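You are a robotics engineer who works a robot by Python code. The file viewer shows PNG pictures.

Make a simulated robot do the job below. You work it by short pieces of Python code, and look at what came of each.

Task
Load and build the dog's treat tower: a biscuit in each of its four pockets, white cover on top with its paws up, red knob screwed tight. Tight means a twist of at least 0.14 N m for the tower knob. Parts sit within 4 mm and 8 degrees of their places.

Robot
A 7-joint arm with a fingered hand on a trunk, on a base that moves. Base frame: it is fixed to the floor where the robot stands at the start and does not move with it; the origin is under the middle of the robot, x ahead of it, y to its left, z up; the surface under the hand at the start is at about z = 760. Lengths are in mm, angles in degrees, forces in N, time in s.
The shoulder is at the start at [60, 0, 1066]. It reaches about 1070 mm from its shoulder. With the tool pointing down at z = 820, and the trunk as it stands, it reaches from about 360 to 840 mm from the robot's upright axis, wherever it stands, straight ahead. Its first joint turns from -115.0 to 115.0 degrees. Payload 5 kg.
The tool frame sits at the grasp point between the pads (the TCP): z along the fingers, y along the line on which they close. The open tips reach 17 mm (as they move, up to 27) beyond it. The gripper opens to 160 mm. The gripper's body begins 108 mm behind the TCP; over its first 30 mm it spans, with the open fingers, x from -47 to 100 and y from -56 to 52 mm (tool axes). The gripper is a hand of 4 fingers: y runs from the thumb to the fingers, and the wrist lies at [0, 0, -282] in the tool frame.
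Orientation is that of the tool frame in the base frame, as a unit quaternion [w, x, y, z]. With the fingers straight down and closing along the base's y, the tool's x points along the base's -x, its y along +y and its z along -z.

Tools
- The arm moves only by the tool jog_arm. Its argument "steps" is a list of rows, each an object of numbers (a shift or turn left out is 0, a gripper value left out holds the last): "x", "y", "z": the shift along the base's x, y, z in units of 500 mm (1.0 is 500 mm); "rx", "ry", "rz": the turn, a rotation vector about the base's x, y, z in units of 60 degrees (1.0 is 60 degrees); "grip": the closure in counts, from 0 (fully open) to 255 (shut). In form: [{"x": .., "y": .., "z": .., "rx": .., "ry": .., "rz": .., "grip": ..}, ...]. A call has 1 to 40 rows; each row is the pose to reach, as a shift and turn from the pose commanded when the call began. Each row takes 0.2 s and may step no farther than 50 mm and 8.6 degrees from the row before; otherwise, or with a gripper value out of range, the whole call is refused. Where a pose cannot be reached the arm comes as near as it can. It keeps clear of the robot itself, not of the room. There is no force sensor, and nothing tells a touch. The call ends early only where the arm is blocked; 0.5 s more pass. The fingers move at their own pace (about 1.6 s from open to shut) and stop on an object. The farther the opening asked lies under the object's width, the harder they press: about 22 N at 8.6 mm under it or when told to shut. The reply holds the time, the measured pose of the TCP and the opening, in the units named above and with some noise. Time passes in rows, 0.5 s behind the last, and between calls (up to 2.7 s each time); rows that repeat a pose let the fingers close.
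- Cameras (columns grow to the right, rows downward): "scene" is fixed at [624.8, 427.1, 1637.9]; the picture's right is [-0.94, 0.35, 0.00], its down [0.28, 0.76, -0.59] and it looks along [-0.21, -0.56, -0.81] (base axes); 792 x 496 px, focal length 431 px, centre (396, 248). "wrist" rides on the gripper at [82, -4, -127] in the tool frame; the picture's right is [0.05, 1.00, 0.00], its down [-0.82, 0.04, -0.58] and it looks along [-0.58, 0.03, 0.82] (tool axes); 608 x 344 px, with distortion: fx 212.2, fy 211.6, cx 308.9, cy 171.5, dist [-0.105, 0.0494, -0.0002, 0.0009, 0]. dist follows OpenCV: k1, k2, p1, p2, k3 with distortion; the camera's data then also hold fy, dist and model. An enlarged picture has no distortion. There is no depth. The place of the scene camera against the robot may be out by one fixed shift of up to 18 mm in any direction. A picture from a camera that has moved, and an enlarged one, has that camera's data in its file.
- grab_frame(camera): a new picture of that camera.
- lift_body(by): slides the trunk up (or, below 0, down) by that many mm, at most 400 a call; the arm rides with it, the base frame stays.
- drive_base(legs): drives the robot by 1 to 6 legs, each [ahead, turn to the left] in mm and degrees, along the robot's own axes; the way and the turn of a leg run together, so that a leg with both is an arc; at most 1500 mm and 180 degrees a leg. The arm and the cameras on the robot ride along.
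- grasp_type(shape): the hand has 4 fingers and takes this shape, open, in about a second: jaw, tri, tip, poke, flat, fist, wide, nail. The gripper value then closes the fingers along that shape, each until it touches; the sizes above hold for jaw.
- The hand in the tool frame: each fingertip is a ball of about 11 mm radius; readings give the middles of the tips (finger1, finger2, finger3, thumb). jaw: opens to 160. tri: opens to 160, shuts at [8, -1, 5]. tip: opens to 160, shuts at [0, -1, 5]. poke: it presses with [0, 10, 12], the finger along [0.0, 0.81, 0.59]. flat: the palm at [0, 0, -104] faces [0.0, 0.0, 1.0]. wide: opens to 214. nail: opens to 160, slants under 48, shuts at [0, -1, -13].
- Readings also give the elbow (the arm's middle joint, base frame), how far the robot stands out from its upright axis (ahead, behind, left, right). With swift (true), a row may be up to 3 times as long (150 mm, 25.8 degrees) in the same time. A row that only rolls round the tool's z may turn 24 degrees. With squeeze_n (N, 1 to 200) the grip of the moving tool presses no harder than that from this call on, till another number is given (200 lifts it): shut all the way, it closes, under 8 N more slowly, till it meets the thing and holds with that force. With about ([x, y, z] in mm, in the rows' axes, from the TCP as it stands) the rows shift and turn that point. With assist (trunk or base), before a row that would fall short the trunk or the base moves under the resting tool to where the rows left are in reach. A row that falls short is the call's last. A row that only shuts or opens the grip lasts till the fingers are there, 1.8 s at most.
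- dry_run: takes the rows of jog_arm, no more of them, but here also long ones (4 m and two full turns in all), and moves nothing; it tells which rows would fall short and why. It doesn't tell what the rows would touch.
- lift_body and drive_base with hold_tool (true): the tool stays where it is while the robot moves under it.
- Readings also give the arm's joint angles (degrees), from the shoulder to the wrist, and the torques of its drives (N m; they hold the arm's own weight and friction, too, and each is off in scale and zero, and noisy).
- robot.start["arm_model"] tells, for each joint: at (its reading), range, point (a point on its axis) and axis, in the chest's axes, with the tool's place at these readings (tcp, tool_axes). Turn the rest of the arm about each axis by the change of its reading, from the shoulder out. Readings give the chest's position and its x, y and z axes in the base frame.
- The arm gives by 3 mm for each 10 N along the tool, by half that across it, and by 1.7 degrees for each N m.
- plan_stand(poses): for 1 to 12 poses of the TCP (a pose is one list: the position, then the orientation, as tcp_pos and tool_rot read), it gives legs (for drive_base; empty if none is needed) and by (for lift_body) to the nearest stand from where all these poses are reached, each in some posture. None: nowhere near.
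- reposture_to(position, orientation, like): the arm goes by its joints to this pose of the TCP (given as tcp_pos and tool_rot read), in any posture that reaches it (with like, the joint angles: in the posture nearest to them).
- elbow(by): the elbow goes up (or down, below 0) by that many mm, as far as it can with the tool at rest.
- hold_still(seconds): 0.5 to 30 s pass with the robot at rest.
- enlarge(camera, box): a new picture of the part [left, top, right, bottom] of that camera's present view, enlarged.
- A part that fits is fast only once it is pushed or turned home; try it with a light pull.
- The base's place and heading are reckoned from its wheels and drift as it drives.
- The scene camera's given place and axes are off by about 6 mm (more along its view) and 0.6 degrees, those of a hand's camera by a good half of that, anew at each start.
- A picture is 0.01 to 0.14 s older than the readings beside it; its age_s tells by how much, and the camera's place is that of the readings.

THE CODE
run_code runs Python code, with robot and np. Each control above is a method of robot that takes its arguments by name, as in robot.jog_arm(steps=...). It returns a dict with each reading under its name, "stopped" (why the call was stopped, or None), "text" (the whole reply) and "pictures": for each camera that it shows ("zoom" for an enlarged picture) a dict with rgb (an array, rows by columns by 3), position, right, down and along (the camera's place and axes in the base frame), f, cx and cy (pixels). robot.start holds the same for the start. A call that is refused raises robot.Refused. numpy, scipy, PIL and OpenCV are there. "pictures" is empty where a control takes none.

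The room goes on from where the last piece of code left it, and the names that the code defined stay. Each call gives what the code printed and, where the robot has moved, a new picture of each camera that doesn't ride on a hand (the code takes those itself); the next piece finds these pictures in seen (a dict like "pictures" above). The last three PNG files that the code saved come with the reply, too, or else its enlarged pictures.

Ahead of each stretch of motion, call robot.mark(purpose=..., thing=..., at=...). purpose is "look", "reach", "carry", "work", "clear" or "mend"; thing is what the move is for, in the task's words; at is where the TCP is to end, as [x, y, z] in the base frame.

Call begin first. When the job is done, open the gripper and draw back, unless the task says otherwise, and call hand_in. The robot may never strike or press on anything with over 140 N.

Request:
begin()

```text
The code runs in /workdir/runs/start0.
time: 0.0
tcp_pos: [216.0, -500.5, 1081.7]
tool_rot: [0.0, 0.0, 1.0, 0.0]
finger_gap: 160.1
shape: jaw
fingertips: [[30.0, 90.7, 6.9], [0.4, 89.7, 7.2], [-30.2, 90.4, 7.0], [0.3, -92.3, 3.7]]
joint angles: [20.1, 30.8, -73.8, 91.2, 0.5, 96.8, 143.9]
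joint torques: [-0.5, -24.93, -5.05, -13.46, -0.06, 0.06, 0.02]
elbow: [241.1, -106.4, 1389.9]
trunk travel left (down, up): [-675.0, 315.0]
robot x, y, heading: [-2.1, -2.3, -0.0]
stands out: [316.0, 302.0, 345.0, 608.0]
chest position: [0.5, 0.5, 1066.3]
chest axes: [[1.0, 0.0, 0.0], [0.0, 1.0, 0.0001], [0.0, -0.0001, 1.0]]
at 0 s; pictures: scene
```

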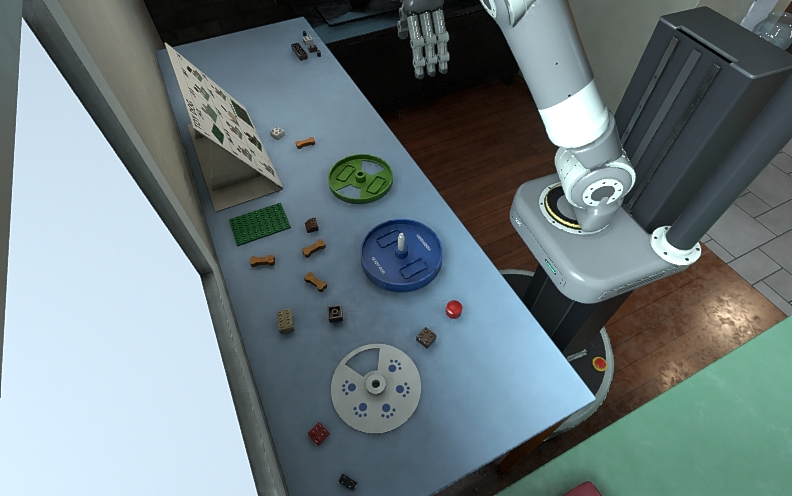

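```python
import json
from PIL import Image
print({k:(v if k!='pictures' else None) for k,v in robot.start.items()})
sc=robot.start['pictures']['scene']
print({k:v for k,v in sc.items() if k!='rgb'})
def save(p,name):
    Image.fromarray(np.asarray(p['rgb']).astype('uint8')).save(name)
Z={}
for n,b in dict(blue=[345,205,457,300],green=[315,140,410,215],cover=[320,335,435,440]).items():
    r=robot.enlarge(camera='scene',box=b)
    Z[n]=r['pictures']['zoom']; save(Z[n],n+'.png')
    print({k:v for k,v in Z[n].items() if k!='rgb'},Z[n]['rgb'].shape)
```

```text
{'stopped': None, 'text': 'time: 0.0\ntcp_pos: [216.0, -500.5, 1081.7]\ntool_rot: [0.0, 0.0, 1.0, 0.0]\nfinger_gap: 160.1\nshape: jaw\nfingertips: [[30.0, 90.7, 6.9], [0.4, 89.7, 7.2], [-30.2, 90.4, 7.0], [0.3, -92.3, 3.7]]\njoint angles: [20.1, 30.8, -73.8, 91.2, 0.5, 96.8, 143.9]\njoint torques: [-0.5, -24.93, -5.05, -13.46, -0.06, 0.06, 0.02]\nelbow: [241.1, -106.4, 1389.9]\ntrunk travel left (down, up): [-675.0, 315.0]\nrobot x, y, heading: [-2.1, -2.3, -0.0]\nstands out: [316.0, 302.0, 345.0, 608.0]\nchest position: [0.5, 0.5, 1066.3]\nchest axes: [[1.0, 0.0, 0.0], [0.0, 1.0, 0.0001], [0.0, -0.0001, 1.0]]', 'time': 0.0, 'tcp_pos': [216.0, -500.5, 1081.7], 'tool_rot': [0.0, 0.0, 1.0, 0.0], 'finger_gap': 160.1, 'shape': 'jaw', 'fingertips': [[30.0, 90.7, 6.9], [0.4, 89.7, 7.2], [-30.2, 90.4, 7.0], [0.3, -92.3, 3.7]], 'joint angles': [20.1, 30.8, -73.8, 91.2, 0.5, 96.8, 143.9], 'joint torques': [-0.5, -24.93, -5.05, -13.46, -0.06, 0.06, 0.02], 'elbow': [241.1, -106.4, 1389.9], 'trunk travel left (down, up)': [-675.0, 315.0], 'robot x, y, heading': [-2.1, -2.3, -0.0], 'stands out': [316.0, 302.0, 345.0, 608.0], 'chest position': [0.5, 0.5, 1066.3], 'chest axes': [[1.0, 0.0, 0.0], [0.0, 1.0, 0.0001], [0.0, -0.0001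, 1.0]], 'pictures': None, 'arm_model': {'at': [20.06, 30.81, -73.8, 91.18, 0.48, 96.83, 143.94], 'range': [[-112.0, 112.0], [-18.0, 155.0], [-147.0, 147.0], [2.0, 147.0], [-164.0, 164.0], [-164.0, 164.0], [-172.0, 172.0]], 'point': [[60.0, 0.1, -99.9], [60.0, 0.1, 0.1], [115.8, -20.3, 99.8], [242.0, -106.7, 326.7], [246.6, -237.8, 340.4], [216.1, -499.9, 297.5], [216.1, -500.0, 227.5]], 'axis': [[0.0, -0.0001, -1.0], [0.343, 0.9394, -0.0001], [0.4812, -0.1756, 0.8589], [0.8704, -0.0208, -0.4919], [-0.1141, -0.9804, -0.1605], [0.7001, -0.5098, -0.4999], [0.0, -0.0005, -1.0]], 'slides': [False, False, False, False, False, False, False], 'tcp': [216.1, -500.1, 15.7], 'tool_axes': [[-1.0, -0.0002, 0.0], [-0.0002, 1.0, -0.0005], [0.0, -0.0005, -1.0]]}}
{'position': array([ 624.8,  427.1, 1637.9]), 'right': array([-0.9375,  0.348 ,  0.    ]), 'down': array([ 0.2802,  0.755 , -0.5929]), 'along': array([-0.2063, -0.5558, -0.8053]), 'f': 431.0, 'cx': 396.0, 'cy': 248.0, 'age_s': 0.114}
{'position': array([ 624.8,  427.1, 1637.9]), 'right': array([-0.9375,  0.348 ,  0.    ]), 'down': array([ 0.2802,  0.755 , -0.5929]), 'along': array([-0.2063, -0.5558, -0.8053]), 'f': 2250.0, 'cx': 369.9, 'cy': 224.5, 'age_s': 0.114} (496, 792, 3)
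{'position': array([ 624.8,  427.1, 1637.9]), 'right': array([-0.9375,  0.348 ,  0.    ]), 'down': array([ 0.2802,  0.755 , -0.5929]), 'along': array([-0.2063, -0.5558, -0.8053]), 'f': 2850.0, 'cx': 617.5, 'cy': 714.2, 'age_s': 0.114} (496, 792, 3)
{'position': array([ 624.8,  427.1, 1637.9]), 'right': array([-0.9375,  0.348 ,  0.    ]), 'down': array([ 0.2802,  0.755 , -0.5929]), 'along': array([-0.2063, -0.5558, -0.8053]), 'f': 2035.7, 'cx': 483.4, 'cy': -411.0, 'age_s': 0.114} (496, 792, 3)
at 0 s; pictures: blue.png, green.png, cover.png
```

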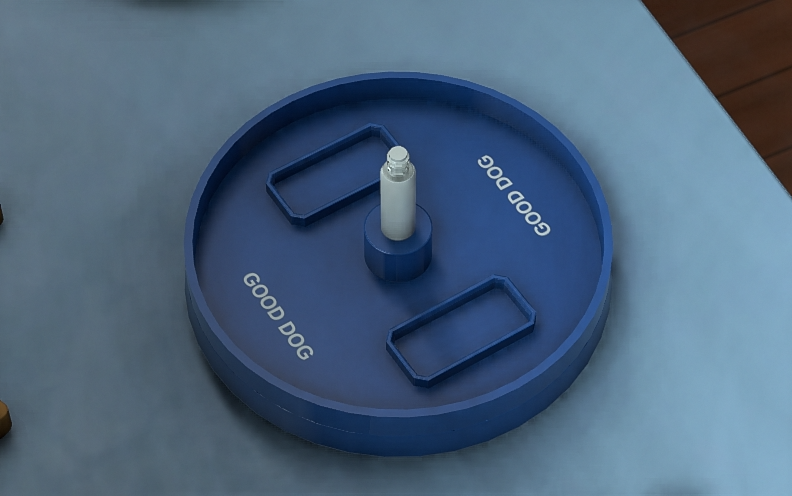

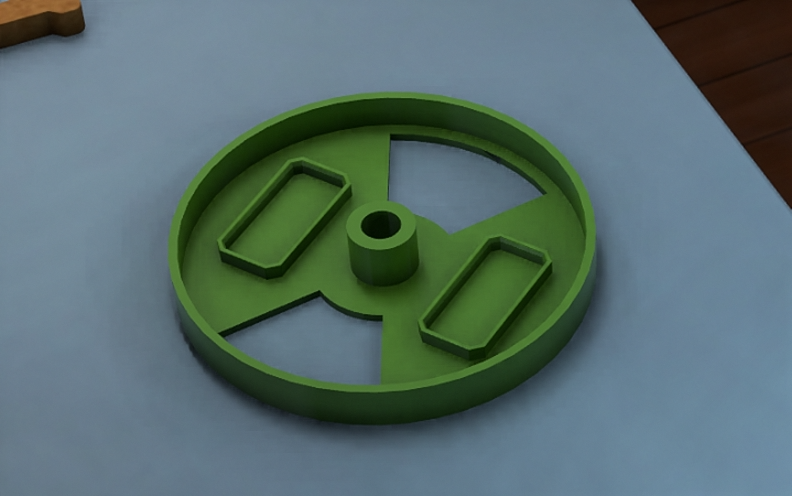

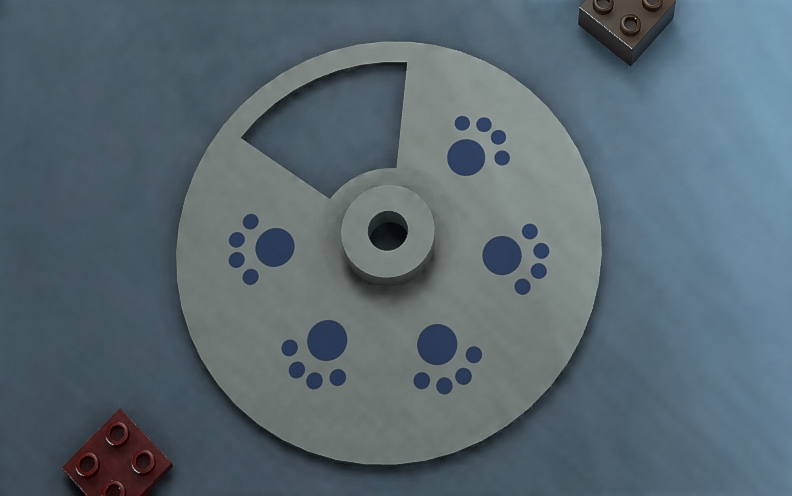

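```python
for n,b in dict(bis=[240,230,345,300],knob=[430,292,478,326],bis4=[265,120,330,160]).items():
    r=robot.enlarge(camera='scene',box=b)
    Z[n]=r['pictures']['zoom']; save(Z[n],n+'.png')
    print({k:v for k,v in Z[n].items() if k!='rgb'},Z[n]['rgb'].shape)
```

```text
{'position': array([ 624.8,  427.1, 1637.9]), 'right': array([-0.9375,  0.348 ,  0.    ]), 'down': array([ 0.2802,  0.755 , -0.5929]), 'along': array([-0.2063, -0.5558, -0.8053]), 'f': 3053.6, 'cx': 1129.4, 'cy': 127.5, 'age_s': 0.114} (496, 792, 3)
{'position': array([ 624.8,  427.1, 1637.9]), 'right': array([-0.9375,  0.348 ,  0.    ]), 'down': array([ 0.2802,  0.755 , -0.5929]), 'along': array([-0.2063, -0.5558, -0.8053]), 'f': 6286.9, 'cx': -450.1, 'cy': -641.9, 'age_s': 0.114} (496, 792, 3)
{'position': array([ 624.8,  427.1, 1637.9]), 'right': array([-0.9375,  0.348 ,  0.    ]), 'down': array([ 0.2802,  0.755 , -0.5929]), 'along': array([-0.2063, -0.5558, -0.8053]), 'f': 5251.0, 'cx': 1596.2, 'cy': 1563.9, 'age_s': 0.114} (496, 792, 3)
at 0 s; pictures: bis.png, knob.png, bis4.png
```

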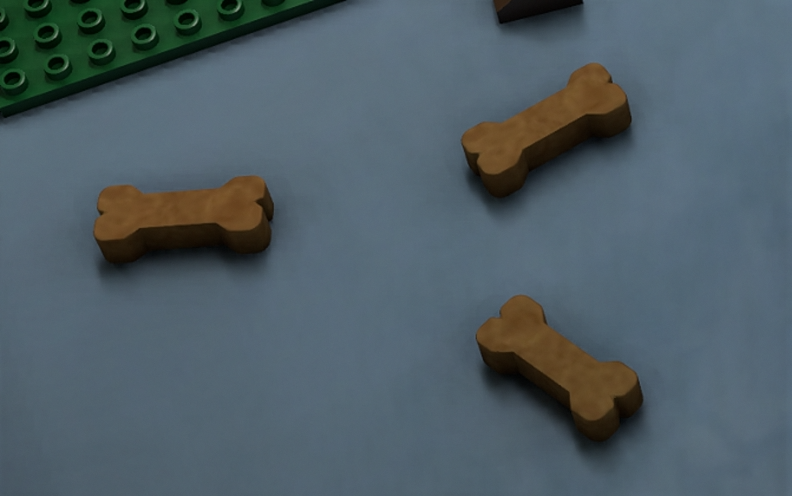

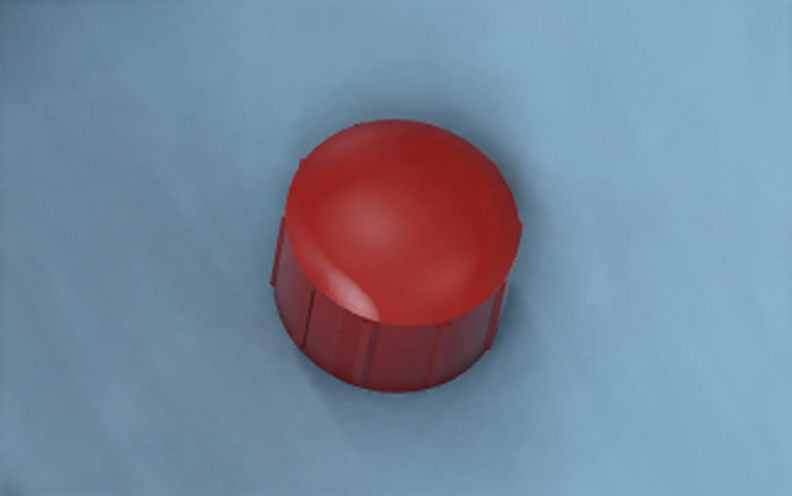

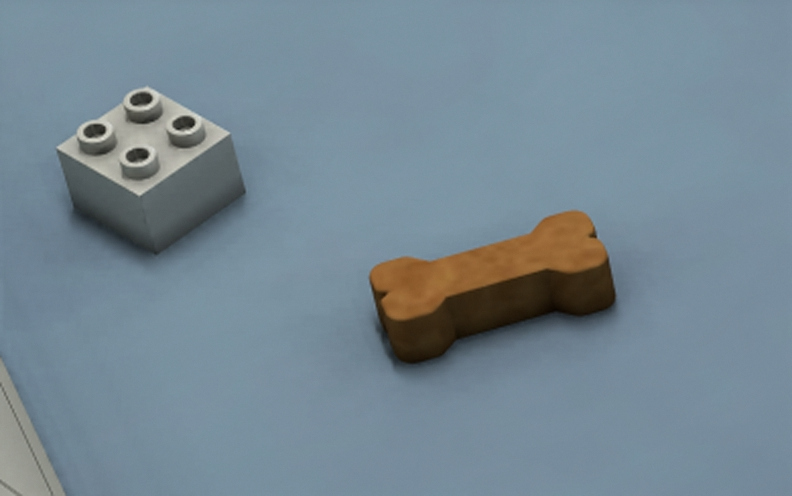

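```python
import cv2
from scipy.spatial.transform import Rotation as Rot
from scipy.optimize import least_squares
np.set_printoptions(precision=2,suppress=True,linewidth=150)
def ray(p,u,v):
    if 'dist' in p and p['dist'] is not None and np.any(p['dist']):
        K=np.array([[p['f'],0,p['cx']],[0,p.get('fy',p['f']),p['cy']],[0,0,1.]])
        x,y=cv2.undistortPointsIter(np.array([[[u,v]]],float),K,np.array(p['dist'],float),None,None,(3,50,1e-9))[0,0]
    else:
        x=(u-p['cx'])/p['f']; y=(v-p['cy'])/p.get('fy',p['f'])
    d=np.array(p['along'])+x*np.array(p['right'])+y*np.array(p['down'])
    return np.array(p['position'],float),d/np.linalg.norm(d)
def bp(p,u,v,z):
    o,d=ray(p,u,v); return o+d*(z-o[2])/d[2]
def proj(p,X):
    X=np.atleast_2d(X)-np.array(p['position'])
    c=np.stack([X@np.array(p['right']),X@np.array(p['down']),X@np.array(p['along'])],1)
    x=c[:,0]/c[:,2];y=c[:,1]/c[:,2]
    if 'dist' in p and p['dist'] is not None:
        k1,k2,p1,p2,k3=p['dist'];r2=x*x+y*y;f=1+k1*r2+k2*r2**2+k3*r2**3
        x,y=x*f+2*p1*x*y+p2*(r2+2*x*x),y*f+p1*(r2+2*y*y)+2*p2*x*y
    return np.stack([p['cx']+p['f']*x,p['cy']+p.get('fy',p['f'])*y],1)
def circ(P):
    P=np.array(P)[:,:2];A=np.c_[2*P,np.ones(len(P))];s=np.linalg.lstsq(A,(P**2).sum(1),rcond=None)[0]
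    r=np.sqrt(s[2]+s[0]**2+s[1]**2)
    return s[:2],r,np.abs(np.linalg.norm(P-s[:2],axis=1)-r).max()
def C(n,pts,z): return circ([bp(Z[n],u,v,z) for u,v in pts])
print('blue bottom',C('blue',[(400,456),(300,434),(222,377),(500,433),(570,380)],760))
for z in (780,785,790,795): print('blue rim',z,C('blue',[(185,243),(400,71),(612,245),(400,417),(250,124),(550,124)],z))
for z in (775,780,785): print('green rim',z,C('green',[(168,250),(385,92),(597,236),(383,393)],z))
print('green bot',C('green',[(383,425),(250,392),(520,385),(190,325),(585,310)],760))
for z in (775,780,785,790): print('green hub',z,C('green',[(346,225),(381,200),(417,224),(381,249)],z),C('green',[(361,224),(381,210),(401,224),(381,239)],z))
print('green hub base',bp(Z['green'],385,286,763))
print('cover',C('cover',[(176,255),(390,41),(602,245),(389,464)],764))
for z in (775,780,785): print('cover hub',z,C('cover',[(341,231),(388,185),(435,231),(388,277)],z),C('cover',[(368,231),(388,211),(408,231),(388,250)],z))
for z in (780,785,790): print('knob top',z,C('knob',[(286,215),(400,120),(521,228),(410,325)],z))
print('knob bot',C('knob',[(274,290),(310,358),(395,393),(488,350)],760))
for n,pts in [('bis',[(98,212),(267,201)]),('bis',[(470,155),(618,85)]),('bis',[(497,315),(622,409)]),('bis4',[(378,292),(598,236)])]:
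    a,b=[bp(Z[n],u,v,772) for u,v in pts];print(n,(a+b)/2,np.linalg.norm(a-b),np.degrees(np.arctan2(*(b-a)[[1,0]])))
for n,pts in [('blue',[(266,184),(380,122),(415,160),(300,220)]),('blue',[(385,337),(503,272),(539,317),(420,383)]),('green',[(216,250),(299,155),(356,178),(274,272)]),('green',[(415,333),(497,234),(556,257),(476,353)])]:
    P=np.array([bp(Z[n],u,v,772) for u,v in pts]);print(n,P.mean(0),np.linalg.norm(np.roll(P,-1,0)-P,axis=1),np.degrees(np.arctan2(*(P[1]-P[0]+P[2]-P[3])[[1,0]])))
for z in (830,840,850,860): print('post',z,bp(Z['blue'],398,153,z))
```

```text
blue bottom (array([ 398.38, -146.32]), np.float64(99.10675586690783), np.float64(0.5013041886477083))
blue rim 780 (array([ 394.15, -154.36]), np.float64(100.31682398350057), np.float64(1.321983250657965))
blue rim 785 (array([ 395.5 , -150.97]), np.float64(99.73215896435613), np.float64(1.3142784875934694))
blue rim 790 (array([ 396.84, -147.58]), np.float64(99.14749394521154), np.float64(1.306573724529997))
blue rim 795 (array([ 398.19, -144.19]), np.float64(98.56282892606694), np.float64(1.2988689614675053))
green rim 775 (array([ 409.41, -442.35]), np.float64(91.60273520345696), np.float64(0.22437907291435977))
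green rim 780 (array([ 410.66, -437.31]), np.float64(91.0719510152327), np.float64(0.22307892762577808))
green rim 785 (array([ 411.9 , -432.27]), np.float64(90.54116682700942), np.float64(0.22177878233816273))
green bot (array([ 410.63, -435.31]), np.float64(88.23469715185907), np.float64(0.13259651519342697))
green hub 775 (array([ 407.86, -449.31]), np.float64(15.141122280829794), np.float64(0.12959701786463107)) (array([ 408.1 , -449.31]), np.float64(8.74994607292561), np.float64(0.13774156778582203))
green hub 780 (array([ 409.11, -444.23]), np.float64(15.05338834710177), np.float64(0.12884607904971013)) (array([ 409.36, -444.23]), np.float64(8.699245261286604), np.float64(0.13694343608686488))
green hub 785 (array([ 410.37, -439.15]), np.float64(14.96565441340192), np.float64(0.12809514026398894)) (array([ 410.62, -439.15]), np.float64(8.64854444966034), np.float64(0.1361453043715244))
green hub 790 (array([ 411.63, -434.07]), np.float64(14.8779204796701), np.float64(0.12734420144491665)) (array([ 411.87, -434.07]), np.float64(8.59784363800304), np.float64(0.1353471726924642))
green hub base [ 414.79 -425.09  763.  ]
cover (array([560.27, 136.64]), np.float64(91.57792525575593), np.float64(0.14714039772879062))
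cover hub 775 (array([560.36, 136.4 ]), np.float64(19.947536696612048), np.float64(0.13446555199293897)) (array([560.36, 136.4 ]), np.float64(8.474633687336688), np.float64(0.07595989629130528))
cover hub 780 (array([560.73, 138.08]), np.float64(19.831952407036386), np.float64(0.13368640289592548)) (array([560.73, 138.09]), np.float64(8.425528149707798), np.float64(0.07551975320743942))
cover hub 785 (array([561.1 , 139.77]), np.float64(19.716368117450006), np.float64(0.13290725378675816)) (array([561.11, 139.77]), np.float64(8.376422612072373), np.float64(0.07507961011215158))
knob top 780 (array([339.29,  35.37]), np.float64(17.914513322097932), np.float64(0.1137608327226367))
knob top 785 (array([340.95,  37.65]), np.float64(17.810104222426293), np.float64(0.11309781352972337))
knob top 790 (array([342.61,  39.93]), np.float64(17.70569512275235), np.float64(0.11243479433903403))
knob bot (array([339.71,  36.26]), np.float64(18.017488914824913), np.float64(0.08320511293704413))
bis [ 721.48 -252.6   772.  ] 57.73165680337127 164.2369084862002
bis [ 595.2  -245.52  772.  ] 57.597307909134805 -168.12972469192223
bis [ 614.97 -145.91  772.  ] 58.72391733028543 120.79804824148393
bis4 [ 522.35 -646.06  772.  ] 56.58628578993016 -178.25792636818383
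blue [ 405.05 -205.71  772.  ] [67.44 29.29 66.36 27.47] -166.26320470022102
blue [ 383.38 -100.62  772.  ] [66.64 30.02 66.38 29.6 ] -167.19577789530885
green [ 443.52 -473.27  772.  ] [67.06 29.77 65.89 29.  ] -138.87055546484447
green [ 378.03 -397.13  772.  ] [67.29 29.15 65.   28.29] -139.99792074444088
post 830 [ 391.7  -164.03  830.  ]
post 840 [ 394.59 -156.72  840.  ]
post 850 [ 397.47 -149.4   850.  ]
post 860 [ 400.36 -142.08  860.  ]
at 0 s; pictures: none, as the robot has not moved
```

```python
r=robot.grab_frame(camera='wrist'); W0=r['pictures']['wrist']; save(W0,'w0.png')
print({k:v for k,v in W0.items() if k!='rgb'})
for n,b in dict(card=[150,35,300,215],hand=[370,0,480,90]).items():
    r=robot.enlarge(camera='scene',box=b)
    Z[n]=r['pictures']['zoom']; save(Z[n],n+'.png')
import inspect
print([m for m in dir(robot) if not m.startswith('_')])
```

```text
{'position': array([ 134. , -503.3, 1208.3]), 'right': array([-0.05,  1.  , -0.  ]), 'down': array([0.82, 0.04, 0.58]), 'along': array([ 0.57,  0.03, -0.82]), 'f': 212.2, 'cx': 308.9, 'cy': 171.5, 'fy': 211.6, 'dist': array([-0.1 ,  0.05, -0.  ,  0.  ,  0.  ]), 'model': 'radial', 'age_s': 0.045}
['Refused', 'start']
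at 0 s; pictures: w0.png, card.png, hand.png
```

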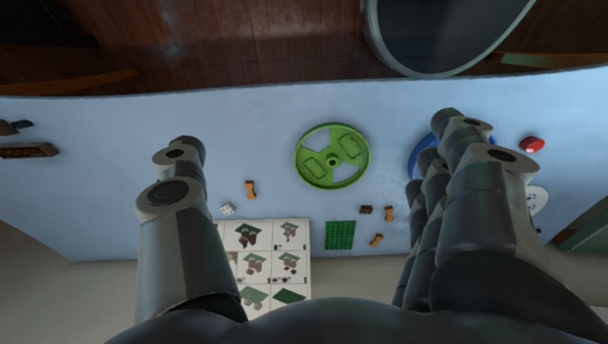

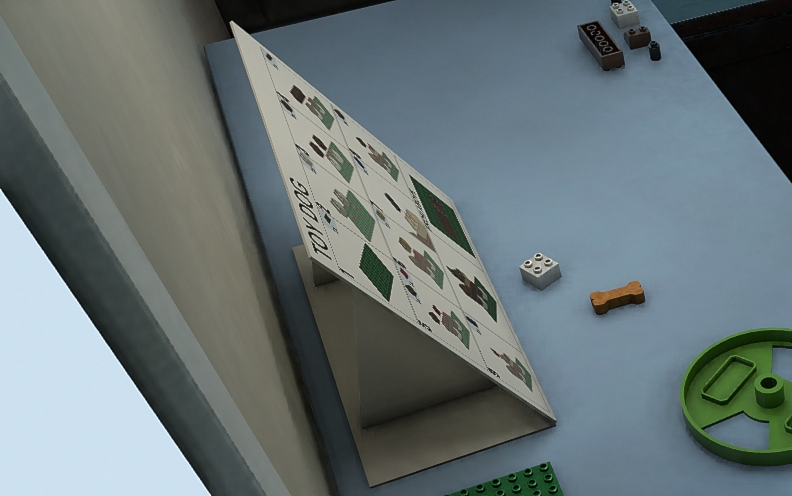

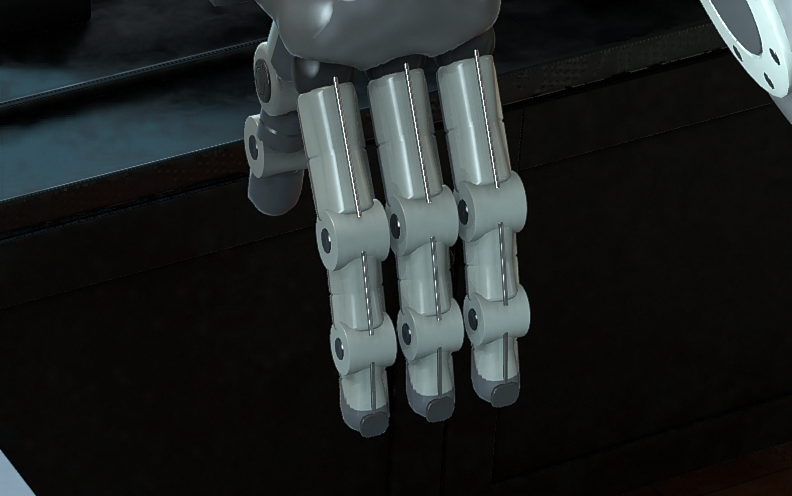

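```python
np.set_printoptions(precision=3,suppress=True,linewidth=150)
for n,b in dict(wgreen=[270,115,396,195],wbis=[345,190,425,255],wknob=[500,120,565,165]).items():
    r=robot.enlarge(camera='wrist',box=b)
    Z[n]=r['pictures']['zoom']; save(Z[n],n+'.png')
    print({k:v for k,v in Z[n].items() if k!='rgb'},Z[n]['rgb'].shape)
```

```text
{'position': array([ 134. , -503.3, 1208.3]), 'right': array([-0.052,  0.999, -0.003]), 'down': array([0.816, 0.044, 0.576]), 'along': array([ 0.575,  0.028, -0.818]), 'f': 895.5, 'cx': 199.2, 'cy': 244.5, 'age_s': 0.045} (346, 608, 3)
{'position': array([ 134. , -503.3, 1208.3]), 'right': array([-0.052,  0.999, -0.003]), 'down': array([0.816, 0.044, 0.576]), 'along': array([ 0.575,  0.028, -0.818]), 'f': 1071.4, 'cx': -92.3, 'cy': -94.3, 'age_s': 0.045} (346, 608, 3)
{'position': array([ 134. , -503.3, 1208.3]), 'right': array([-0.052,  0.999, -0.003]), 'down': array([0.816, 0.044, 0.576]), 'along': array([ 0.575,  0.028, -0.818]), 'f': 1531.4, 'cx': -1385.6, 'cy': 393.7, 'age_s': 0.045} (346, 608, 3)
at 0 s; pictures: wgreen.png, wbis.png, wknob.png
```

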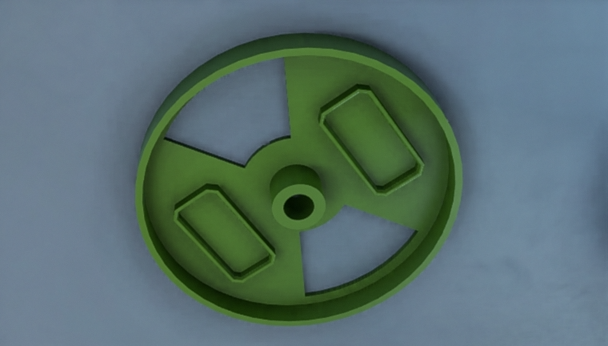

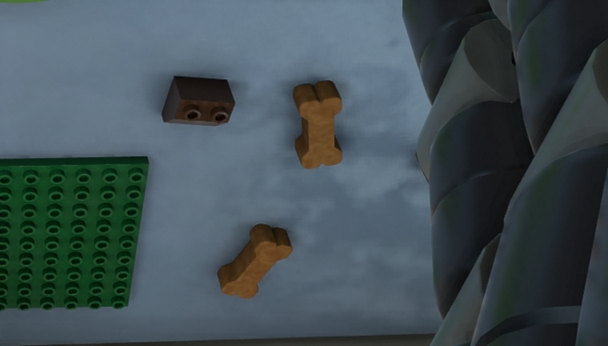

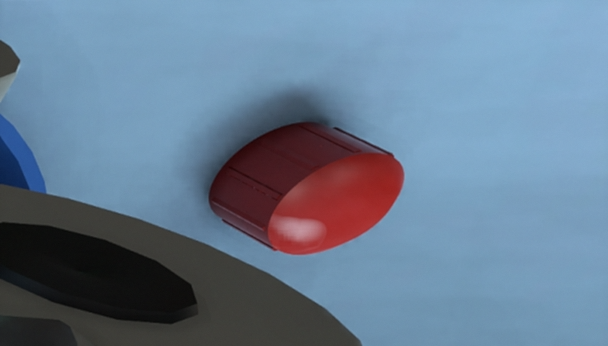

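```python
def tri(obs):
    A=np.zeros((3,3));b=np.zeros(3);R=[]
    for p,u,v in obs:
        o,d=ray(p,u,v);M=np.eye(3)-np.outer(d,d);A+=M;b+=M@o;R.append((o,M))
    X=np.linalg.solve(A,b);return X,[M@(X-o) for o,M in R]
print('hub',tri([(Z['green'],381,224),(Z['wgreen'],299,207)]))
print('knob',tri([(Z['knob'],403,222),(Z['wknob'],336,203)]))
print('bisB',tri([(Z['bis'],544,120),(Z['wbis'],319,132)]))
print('bisA',tri([(Z['bis'],182,207),(Z['wbis'],255,267)]))
def Rt(yaw):
    # fingers down; yaw 0 = start orientation
    return Rot.from_euler('z',yaw,degrees=True)*Rot.from_quat([0,1,0,0])
def q(R):
    x,y,z,w=R.as_quat();return [w,x,y,z]
cur=np.array(robot.start['tcp_pos'])
def dry(p,yaw):
    d=(np.array(p)-cur)/500
    r=robot.dry_run(steps=[dict(x=d[0],y=d[1],z=d[2],rz=yaw/60)])
    return r['text']
for p,y in [((595,-245,780),-78),((595,-245,780),102),((405,-205,790),-77),((405,-205,790),103),((383,-100,790),-77),((383,-100,790),103),((340,36,778),0),((340,36,778),90),((398,-146,860),0),((560,137,778),0),((721,-252,780),74),((522,-646,780),92)]:
    print(p,y,dry(p,y))
```

```text
hub (array([ 407.623, -436.361,  784.134]), [array([-3.079,  2.316, -1.58 ]), array([ 3.079, -2.316,  1.58 ])])
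knob (array([335.917,  38.868, 783.545]), [array([-4.473,  2.053,  0.551]), array([ 4.473, -2.053, -0.551])])
bisB (array([ 592.923, -241.82 ,  772.624]), [array([-2.581,  2.017, -1.479]), array([ 2.581, -2.017,  1.479])])
bisA (array([ 719.493, -248.824,  772.825]), [array([-1.952,  1.742, -1.586]), array([ 1.952, -1.742,  1.586])])
(595, -245, 780) -78 would fall short: row 1 (row 1: joint 6, 7 at its end (1 is at the shoulder); short by 125.0 mm and 18.0 degrees; another posture of the arm reaches the last pose; with assist the robot looks for a place from which the rows are in reach)
fingertips at the last pose, as now bent (base frame): [[677.0, -197.0, 773.0], [683.0, -226.0, 773.0], [689.0, -255.0, 773.0], [505.0, -264.0, 776.0]]
(595, -245, 780) 102 every row is in reach
fingertips at the last pose, as now bent (base frame): [[513.0, -293.0, 773.0], [507.0, -263.0, 773.0], [501.0, -234.0, 773.0], [685.0, -226.0, 776.0]]
(405, -205, 790) -77 would fall short: row 1 (row 1: the arm would meet the robot's body; short by 43.0 mm and 7.0 degrees; another posture of the arm reaches the last pose; with assist the robot looks for a place from which the rows are in reach)
fingertips at the last pose, as now bent (base frame): [[486.0, -155.0, 783.0], [493.0, -184.0, 783.0], [500.0, -214.0, 783.0], [315.0, -225.0, 786.0]]
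(405, -205, 790) 103 every row is in reach
fingertips at the last pose, as now bent (base frame): [[324.0, -254.0, 783.0], [317.0, -225.0, 783.0], [311.0, -196.0, 783.0], [495.0, -184.0, 786.0]]
(383, -100, 790) -77 would fall short: row 1 (row 1: the arm would meet the robot's body; short by 73.0 mm and 11.0 degrees; another posture of the arm reaches the last pose; with assist the robot looks for a place from which the rows are in reach)
fingertips at the last pose, as now bent (base frame): [[464.0, -50.0, 783.0], [471.0, -79.0, 783.0], [478.0, -109.0, 783.0], [293.0, -120.0, 786.0]]
(383, -100, 790) 103 every row is in reach
fingertips at the last pose, as now bent (base frame): [[302.0, -149.0, 783.0], [295.0, -120.0, 783.0], [289.0, -91.0, 783.0], [473.0, -79.0, 786.0]]
(340, 36, 778) 0 would fall short: row 1 (row 1: joint 4 at its end (1 is at the shoulder); short by 218.0 mm and 0.0 degrees; the last pose is in reach with the trunk moved by -100.0 mm; with assist the robot looks for a place from which the rows are in reach)
fingertips at the last pose, as now bent (base frame): [[310.0, 126.0, 771.0], [340.0, 126.0, 771.0], [370.0, 126.0, 771.0], [340.0, -56.0, 774.0]]
(340, 36, 778) 90 would fall short: row 1 (row 1: joint 4 at its end (1 is at the shoulder); short by 218.0 mm and 31.0 degrees; the last pose is in reach with the trunk moved by -100.0 mm; with assist the robot looks for a place from which the rows are in reach)
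fingertips at the last pose, as now bent (base frame): [[250.0, 6.0, 771.0], [250.0, 36.0, 771.0], [250.0, 66.0, 771.0], [432.0, 36.0, 774.0]]
(398, -146, 860) 0 every row is in reach
fingertips at the last pose, as now bent (base frame): [[368.0, -56.0, 853.0], [398.0, -56.0, 853.0], [428.0, -56.0, 853.0], [398.0, -238.0, 856.0]]
(560, 137, 778) 0 would fall short: row 1 (row 1: the arm would meet the robot's body; short by 65.0 mm and 0.0 degrees; another posture of the arm reaches the last pose; with assist the robot looks for a place from which the rows are in reach)
fingertips at the last pose, as now bent (base frame): [[530.0, 227.0, 771.0], [560.0, 227.0, 771.0], [590.0, 227.0, 771.0], [560.0, 45.0, 774.0]]
(721, -252, 780) 74 every row is in reach
fingertips at the last pose, as now bent (base frame): [[626.0, -256.0, 773.0], [635.0, -227.0, 773.0], [643.0, -198.0, 773.0], [810.0, -277.0, 776.0]]
(522, -646, 780) 92 would fall short: row 1 (row 1: the arm is stretched; short by 15.0 mm and 3.0 degrees; no clear posture reaches the last pose from here; it does with the base 200.0 mm ahead and 0.0 to the left; it does with the tool turned by [-10.0, -11.0, 0.0] degrees about the base axes; with assist the robot looks for a place from which the rows are in reach)
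fingertips at the last pose, as now bent (base frame): [[433.0, -679.0, 773.0], [432.0, -649.0, 773.0], [431.0, -619.0, 773.0], [614.0, -642.0, 776.0]]
at 0 s; pictures: scene
```

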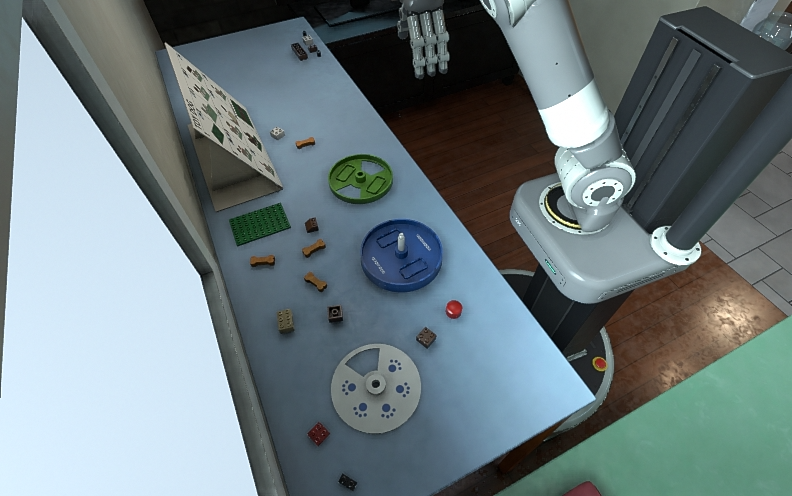

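```python
AM=robot.start['arm_model']
PT=np.array(AM['point']);AX=np.array(AM['axis']);AX/=np.linalg.norm(AX,axis=1)[:,None];AT=np.array(AM['at']);RG=np.array(AM['range'])
def fk(qd,chest=np.array([0,0,1066.])):
    R=np.eye(3);t=np.zeros(3);pts=[]
    for i in range(7):
        pts.append(R@PT[i]+t+chest)
        Ri=Rot.from_rotvec(AX[i]*np.radians(qd[i]-AT[i])).as_matrix()
        t=t+R@(PT[i]-Ri@PT[i]);R=R@Ri
    return R@np.array(AM['tcp'])+t+chest, Rot.from_matrix(R@np.array(AM['tool_axes']).T),np.array(pts)
print(fk(AT)[0],fk(AT)[1].as_quat())
print('card',bp(Z['card'],556,424,760),bp(Z['card'],473,253,760),'brick',bp(Z['bis4'],145,140,780))
print('table edge',bp(sc,595,400,760),bp(sc,303,17,760),bp(sc,450,210,760))
for n,(u,v) in dict(b1=(311,224),b2=(335,312),b3=(426,336),b4=(285,319),b5=(318,433)).items(): print(n,bp(sc,u,v,778))
P=[((522,-646,778),92),((443,-473,785),130),((378,-397,785),130),((721,-252,778),74),((595,-245,778),102),((615,-146,778),31),((409,-199,795),103),((387,-94,795),103),((410,-435,785),130),((398,-146,900),130),((560,137,780),150),((340,36,778),200)]
r=robot.plan_stand(poses=[list(p)+q(Rt(y)) for p,y in P]);print(r['text'] if isinstance(r,dict) else r)
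r=robot.plan_stand(poses=[list(p)+q(Rt(y)) for p,y in P[1:]]);print(r['text'] if isinstance(r,dict) else r)
r=robot.plan_stand(poses=[list(p)+q(Rt(y)) for p,y in P[1:-1]]);print(r['text'] if isinstance(r,dict) else r)
```

```text
[ 216.1 -500.1 1081.7] [-0.  1. -0. -0.]
card [ 625.948 -483.058  760.   ] [ 660.714 -787.645  760.   ] brick [ 593.936 -713.227  780.   ]
table edge [157.166 315.581 760.   ] [  347.155 -1437.62    760.   ] [ 218.55  -247.642  760.   ]
b1 [ 583.588 -314.984  778.   ]
b2 [593.991 -47.389 778.   ]
b3 [425.832  76.752 778.   ]
b4 [702.225 -69.097 778.   ]
b5 [692.66  187.979 778.   ]
legs: [[0.0, -90.0], [225.0, 0.0], [0.0, 90.0]]
by: 0.0
legs: [[0.0, -90.0], [75.0, 0.0], [0.0, 90.0]]
by: 0.0
legs: []
by: 0.0
at 0 s; pictures: scene
```

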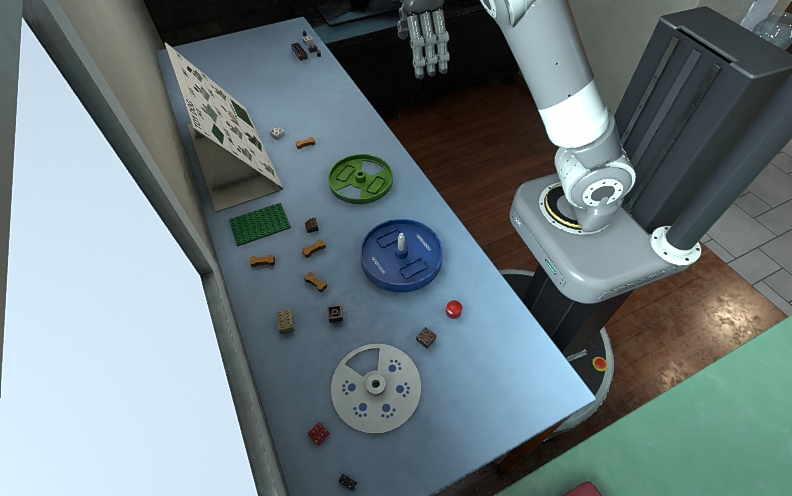

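```python
def RL(yaw,lean=0): return Rt(yaw)*Rot.from_euler('y',lean,degrees=True)
CMD=dict(p=np.array([216.,-500.,1081.7]),R=Rt(0),g=0)
def rows_to(wps,p0=None,R0=None):
    p0=CMD['p'] if p0 is None else p0; R0=CMD['R'] if R0 is None else R0
    out=[];prev=np.zeros(3)
    for w in wps:
        p,R=w[0],w[1]
        d=(np.array(p)-p0)/500; rv=(R*R0.inv()).as_rotvec(degrees=True)
        a=np.linalg.norm(rv)
        if a>1e-6:
            alt=rv*(a-360)/a
            if np.linalg.norm(alt-prev)<np.linalg.norm(rv-prev): rv=alt
        prev=rv
        row=dict(x=float(d[0]),y=float(d[1]),z=float(d[2]),rx=float(rv[0]/60),ry=float(rv[1]/60),rz=float(rv[2]/60))
        if len(w)>2 and w[2] is not None: row['grip']=int(round(w[2]))
        out.append(row)
    return out
def dryw(wps): return robot.dry_run(steps=rows_to(wps))['text']
for lean in (6,9,12):
    print(lean,dryw([((521,-642,860),RL(92,lean)),((521,-642,775),RL(92,lean))]))
print(dryw([((521,-642,860),RL(92,10)),((521,-642,775),RL(92,10)),((521,-642,860),RL(92,10)),((443,-473,860),RL(130,10)),((443,-473,780),RL(130,10)),((443,-473,860),RL(130,10)),((721,-252,860),RL(74)),((721,-252,775),RL(74)),((721,-252,860),RL(74)),((378,-397,860),RL(130)),((378,-397,780),RL(130)),((378,-397,860),RL(130)),((595,-245,860),RL(102)),((595,-245,775),RL(102)),((595,-245,890),RL(102)),((409,-199,890),RL(103)),((409,-199,790),RL(103)),((409,-199,890),RL(103)),((615,-146,890),RL(31)),((615,-146,775),RL(31)),((615,-146,890),RL(31)),((387,-94,890),RL(103)),((387,-94,790),RL(103))]))
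```

```text
6 every row is in reach
fingertips at the last pose, as now bent (base frame): [[432.0, -676.0, 771.0], [431.0, -646.0, 768.0], [430.0, -616.0, 765.0], [613.0, -639.0, 771.0]]
9 every row is in reach
fingertips at the last pose, as now bent (base frame): [[432.0, -676.0, 773.0], [431.0, -646.0, 768.0], [430.0, -617.0, 763.0], [613.0, -640.0, 771.0]]
12 every row is in reach
fingertips at the last pose, as now bent (base frame): [[432.0, -676.0, 774.0], [431.0, -647.0, 768.0], [430.0, -617.0, 762.0], [613.0, -640.0, 771.0]]
every row is in reach
fingertips at the last pose, as now bent (base frame): [[306.0, -144.0, 783.0], [299.0, -114.0, 783.0], [293.0, -85.0, 783.0], [477.0, -73.0, 786.0]]
at 0 s; pictures: scene
```

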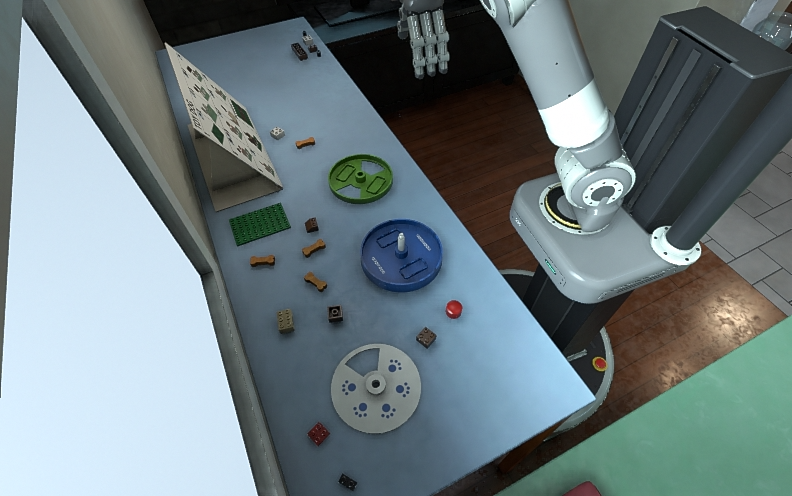

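```python
robot.mark(purpose='reach',thing='biscuit',at=[521,-642,778])
r=robot.grasp_type(shape='tip');print(r['text'])
r=robot.grab_frame(camera='wrist'); W1=r['pictures']['wrist']; save(W1,'w1.png')
r=robot.enlarge(camera='scene',box=[370,0,480,100]); save(r['pictures']['zoom'],'hand.png')
```

```text
time: 0.9
tcp_pos: [216.0, -500.5, 1081.7]
tool_rot: [0.0, 0.0, 1.0, 0.0]
finger_gap: 160.1
shape: tip
fingertips: [[30.5, 117.7, -10.0], [0.4, 89.7, 7.2], [-29.8, 118.2, -8.7], [-0.4, -93.3, 4.2]]
joint angles: [20.1, 30.8, -73.8, 91.2, 0.5, 96.8, 143.9]
joint torques: [-0.2, -24.93, -5.02, -13.73, 0.02, -0.01, 0.01]
elbow: [241.1, -106.4, 1389.9]
trunk travel left (down, up): [-675.0, 315.0]
robot x, y, heading: [-2.1, -2.3, -0.0]
stands out: [316.0, 302.0, 345.0, 609.0]
chest position: [0.5, 0.5, 1066.3]
chest axes: [[1.0, 0.0, 0.0], [0.0, 1.0, 0.0001], [0.0, -0.0001, 1.0]]
at 1 s; pictures: scene, w1.png, hand.png
```

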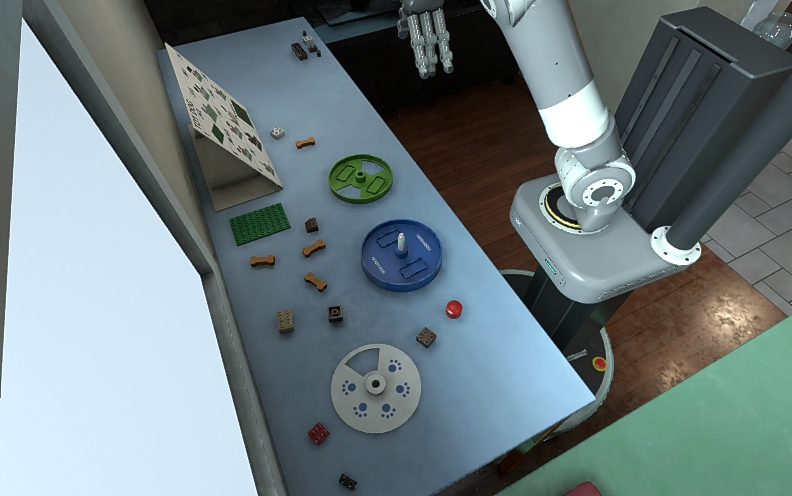

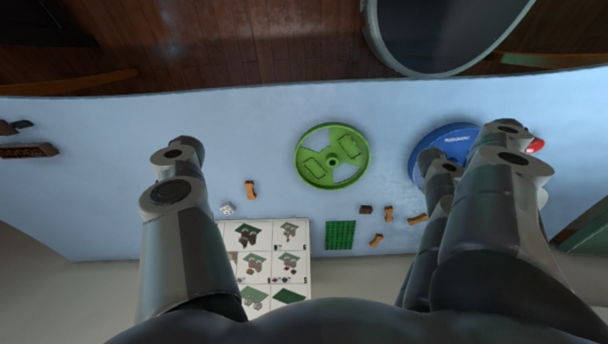

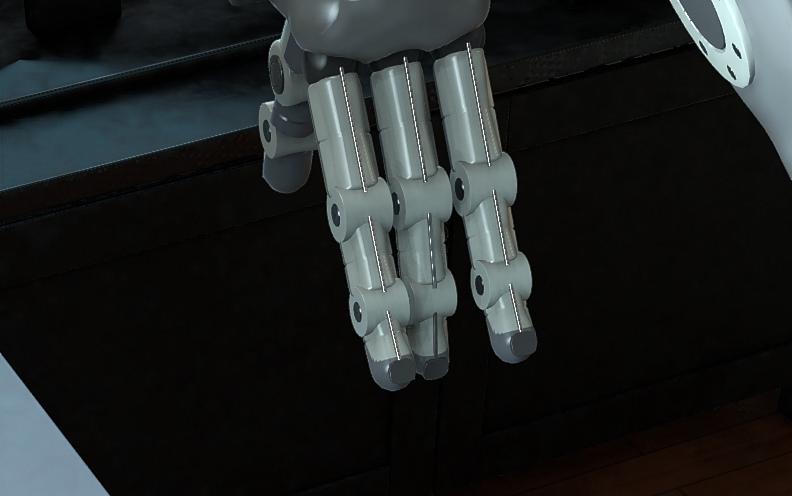

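```python
from scipy.interpolate import BSpline
LAST={}
def Rq(w): return Rot.from_quat([w[1],w[2],w[3],w[0]])
def path(p1,R1,via=(),g=None,vmax=42,wmax=7.5,nmin=3,rs=(0,1),gs=(0,1),turn=None):
    """smooth rows from the commanded pose; via are Bezier control points"""
    p0=CMD['p'];R0=CMD['R'];g0=CMD['g']
    ctrl=np.array([p0]+[np.array(v,float) for v in via]+[np.array(p1,float)])
    k=min(len(ctrl)-1,3 if len(ctrl)<=4 else 2)
    kn=np.r_[np.zeros(k),np.linspace(0,1,len(ctrl)-k+1),np.ones(k)]
    S=BSpline(kn,ctrl,k)(np.linspace(0,1,801));L=np.r_[0,np.cumsum(np.linalg.norm(np.diff(S,axis=0),axis=1))]
    if L[-1]<1e-6: L=np.linspace(0,1e-6,801)
    rv=(R1*R0.inv()).as_rotvec()
    if turn is not None: # extra whole turn the other way round
        a=np.linalg.norm(rv); rv=rv*(a-2*np.pi)/a
    def prof(t):
        a=0.3;v=1/(1-a)
        return np.where(t<a,v*t*t/(2*a),np.where(t>1-a,1-v*(1-t)**2/(2*a),v*(t-a/2)))
    for n in range(nmin,80):
        s=prof(np.arange(0,n+1)/n)
        P=np.stack([np.interp(s*L[-1],L,S[:,i]) for i in range(3)],1)
        f=np.clip((s-rs[0])/(rs[1]-rs[0]),0,1)
        if np.linalg.norm(np.diff(P,axis=0),axis=1).max()<=vmax and np.degrees(np.linalg.norm(rv))*np.diff(f).max()<=wmax: break
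    fg=np.clip((s-gs[0])/(gs[1]-gs[0]),0,1)
    return [(P[i],Rot.from_rotvec(rv*f[i])*R0,(g0 if g is None else g0+(g-g0)*fg[i])) for i in range(1,n+1)]
def run(wps,**kw):
    r=robot.jog_arm(steps=rows_to(wps),**kw)
    CMD['p']=np.array(wps[-1][0],float);CMD['R']=wps[-1][1]
    if len(wps[-1])>2 and wps[-1][2] is not None: CMD['g']=int(round(wps[-1][2]))
    LAST.clear();LAST.update(r);rep(r);return r
def rep(r):
    p=np.array(r['tcp_pos']);R=Rq(r['tool_rot'])
    print('t',r['time'],'stopped',r['stopped'],'tcp',p,'err',p-CMD['p'],'rot err',(R*CMD['R'].inv()).as_rotvec(degrees=True),'gap',r['finger_gap'])
    print('  tips',r['fingertips'],'\n  q',r['joint angles'],'tau',r['joint torques'],'chest',r['chest position'])
    extra=[l for l in r['text'].split('\n') if not any(l.startswith(k) for k in ('time','tcp_pos','tool_rot','finger','shape','joint','elbow','trunk travel','robot x','stands','chest'))]
    if extra: print('  ',extra)
def G(gap): return 255*(1-gap/160)
def wrist(name):
    p=robot.grab_frame(camera='wrist')['pictures']['wrist'];p['tcp']=np.array(LAST['tcp_pos']);p['R']=Rq(LAST['tool_rot']);Z[name]=p;save(p,name+'.png');return p
def zoom(name,cam,box):
    p=robot.enlarge(camera=cam,box=[float(b) for b in box])['pictures']['zoom'];p['cam']=cam;p['tcp']=np.array(LAST['tcp_pos']);p['R']=Rq(LAST['tool_rot']);p['tips']=np.array(LAST['fingertips']);Z[name]=p;save(p,name+'.png');return p
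def zoomat(name,cam,X,w):
    base=sc if cam=='scene' else robot.grab_frame(camera='wrist')['pictures']['wrist']
    u,v=proj(base,X)[0];H,W=base['rgb'].shape[:2];h=w*H/W
    l=min(max(u-w/2,0),W-w);t=min(max(v-h/2,0),H-h)
    return zoom(name,cam,[round(l),round(t),round(l+w),round(t+h)])
w=path((520,-642,840),RL(92,7),via=[(500,-630,960)],g=G(84),rs=(0,0.92))
print(len(w),dryw(w))
robot.mark(purpose='reach',thing='biscuit',at=[520,-642,778])
run(w)
wrist('wD');zoomat('zD','wrist',(520,-642,772),130);zoomat('sD','scene',(522,-646,810),130)
```

```text
20 every row is in reach
fingertips at the last pose, as now bent (base frame): [[403.0, -675.0, 852.0], [430.0, -646.0, 833.0], [401.0, -615.0, 845.0], [613.0, -639.0, 836.0]]
t 5.4 stopped None tcp [ 519.7 -642.1  840.6] err [-0.3 -0.1  0.6] rot err [ 0.025 -0.038  0.032] gap 80.7
  tips [[29.9, 123.0, -13.8], [-0.4, 49.5, 6.0], [-30.1, 123.4, -12.3], [0.9, -54.1, 4.4]] 
  q [41.5, 70.4, -37.1, 37.9, 7.4, 85.8, 90.1] tau [0.69, -51.84, -3.67, -13.31, -0.17, -0.24, -0.02] chest [0.6, 0.4, 1066.3]
at 5 s; pictures: scene, wD.png, zD.png, sD.png
```

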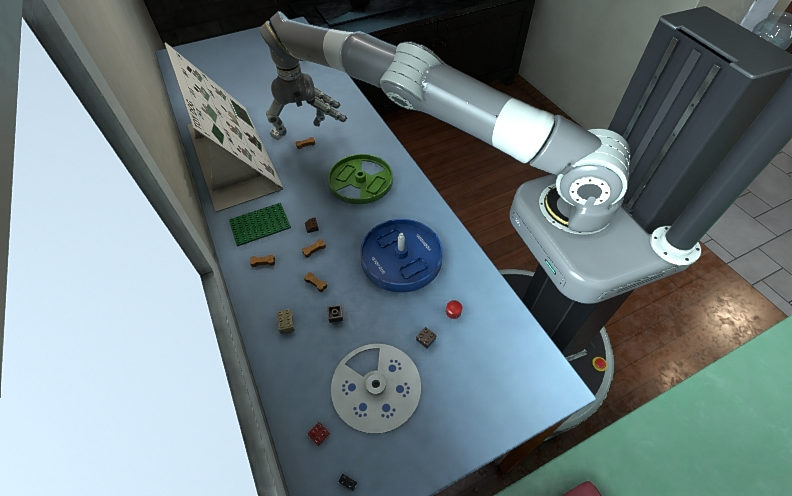

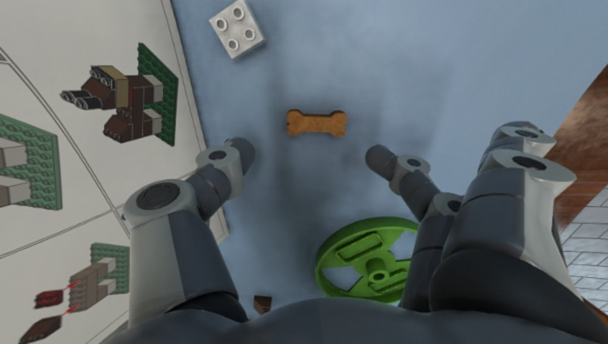

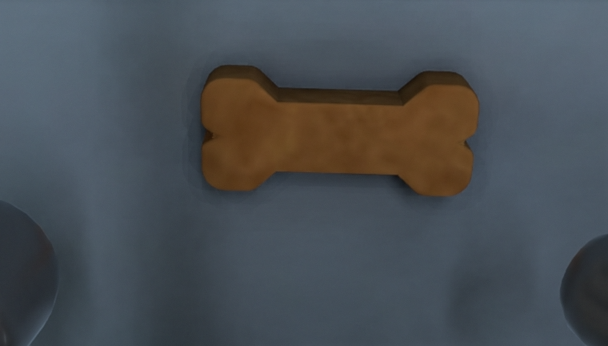

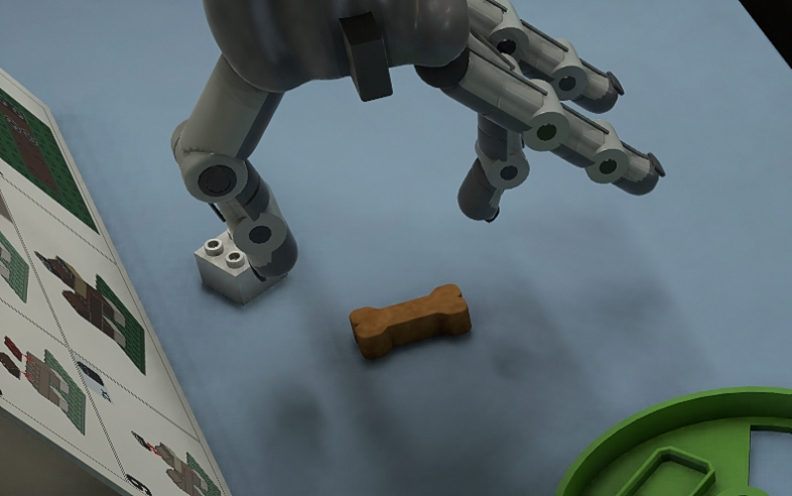

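```python
from PIL import ImageDraw
def tipsW(p): return p['tcp']+p['R'].apply(p['tips'])
def ball(p,X,r=11):
    o=np.array(p['position']);d=X-o;D=np.linalg.norm(d);d/=D
    a=np.cross(d,[0.3,0.5,0.8]);a/=np.linalg.norm(a);b=np.cross(d,a);t=np.linspace(0,2*np.pi,40)[:,None]
    return proj(p,X-d*r*r/D+r*np.sqrt(1-(r/D)**2)*(np.cos(t)*a+np.sin(t)*b))
def overlay(p,curves,name,s=2,crop=None):
    im=Image.fromarray(np.asarray(p['rgb']).astype('uint8'));x0=y0=0
    if crop: im=im.crop(crop);x0,y0=crop[:2]
    im=im.resize((im.width*s,im.height*s),Image.BICUBIC);d=ImageDraw.Draw(im)
    for c in curves:
        c=(np.array(c)-[x0,y0]+0.5)*s
        for u,v in c: d.ellipse([u-1,v-1,u+1,v+1],fill=(255,255,0))
    im.save(name)
zoom('zD2','wrist',[205,85,415,204])
for n in ('zD2','sD'):
    p=Z[n];overlay(p,[ball(p,X) for X in tipsW(p)],n+'o.png')
p=Z['zD']
def cam_in_tool(p):
    Ri=p['R'].inv();return Ri.apply(p['position']-p['tcp']),Ri.apply(p['right']),Ri.apply(p['down']),Ri.apply(p['along'])
print(cam_in_tool(p))
for z in (770,773,776):
    a,b=bp(p,213,134,z),bp(p,464,139,z);print(z,(a+b)/2,np.linalg.norm(a-b),np.degrees(np.arctan2(*(b-a)[[1,0]])))
print(tri([(p,338,137),(W1,250,191)]))
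```

```text
(array([  81.787,   -5.168, -128.111]), array([ 0.053,  0.999, -0.002]), array([-0.816,  0.042, -0.576]), array([-0.575,  0.032,  0.817]))
770 [ 512.92  -650.983  770.   ] 54.389216967592034 -176.23616910113333
773 [ 513.125 -651.8    773.   ] 53.603624040761176 -176.23616910113319
776 [ 513.33  -652.616  776.   ] 52.81803111393036 -176.23616910113319
(array([ 514.518, -648.19 ,  769.471]), [array([1.514, 2.378, 0.546]), array([-1.514, -2.378, -0.546])])
at 5 s; pictures: zD2.png, zD2o.png, sDo.png
```

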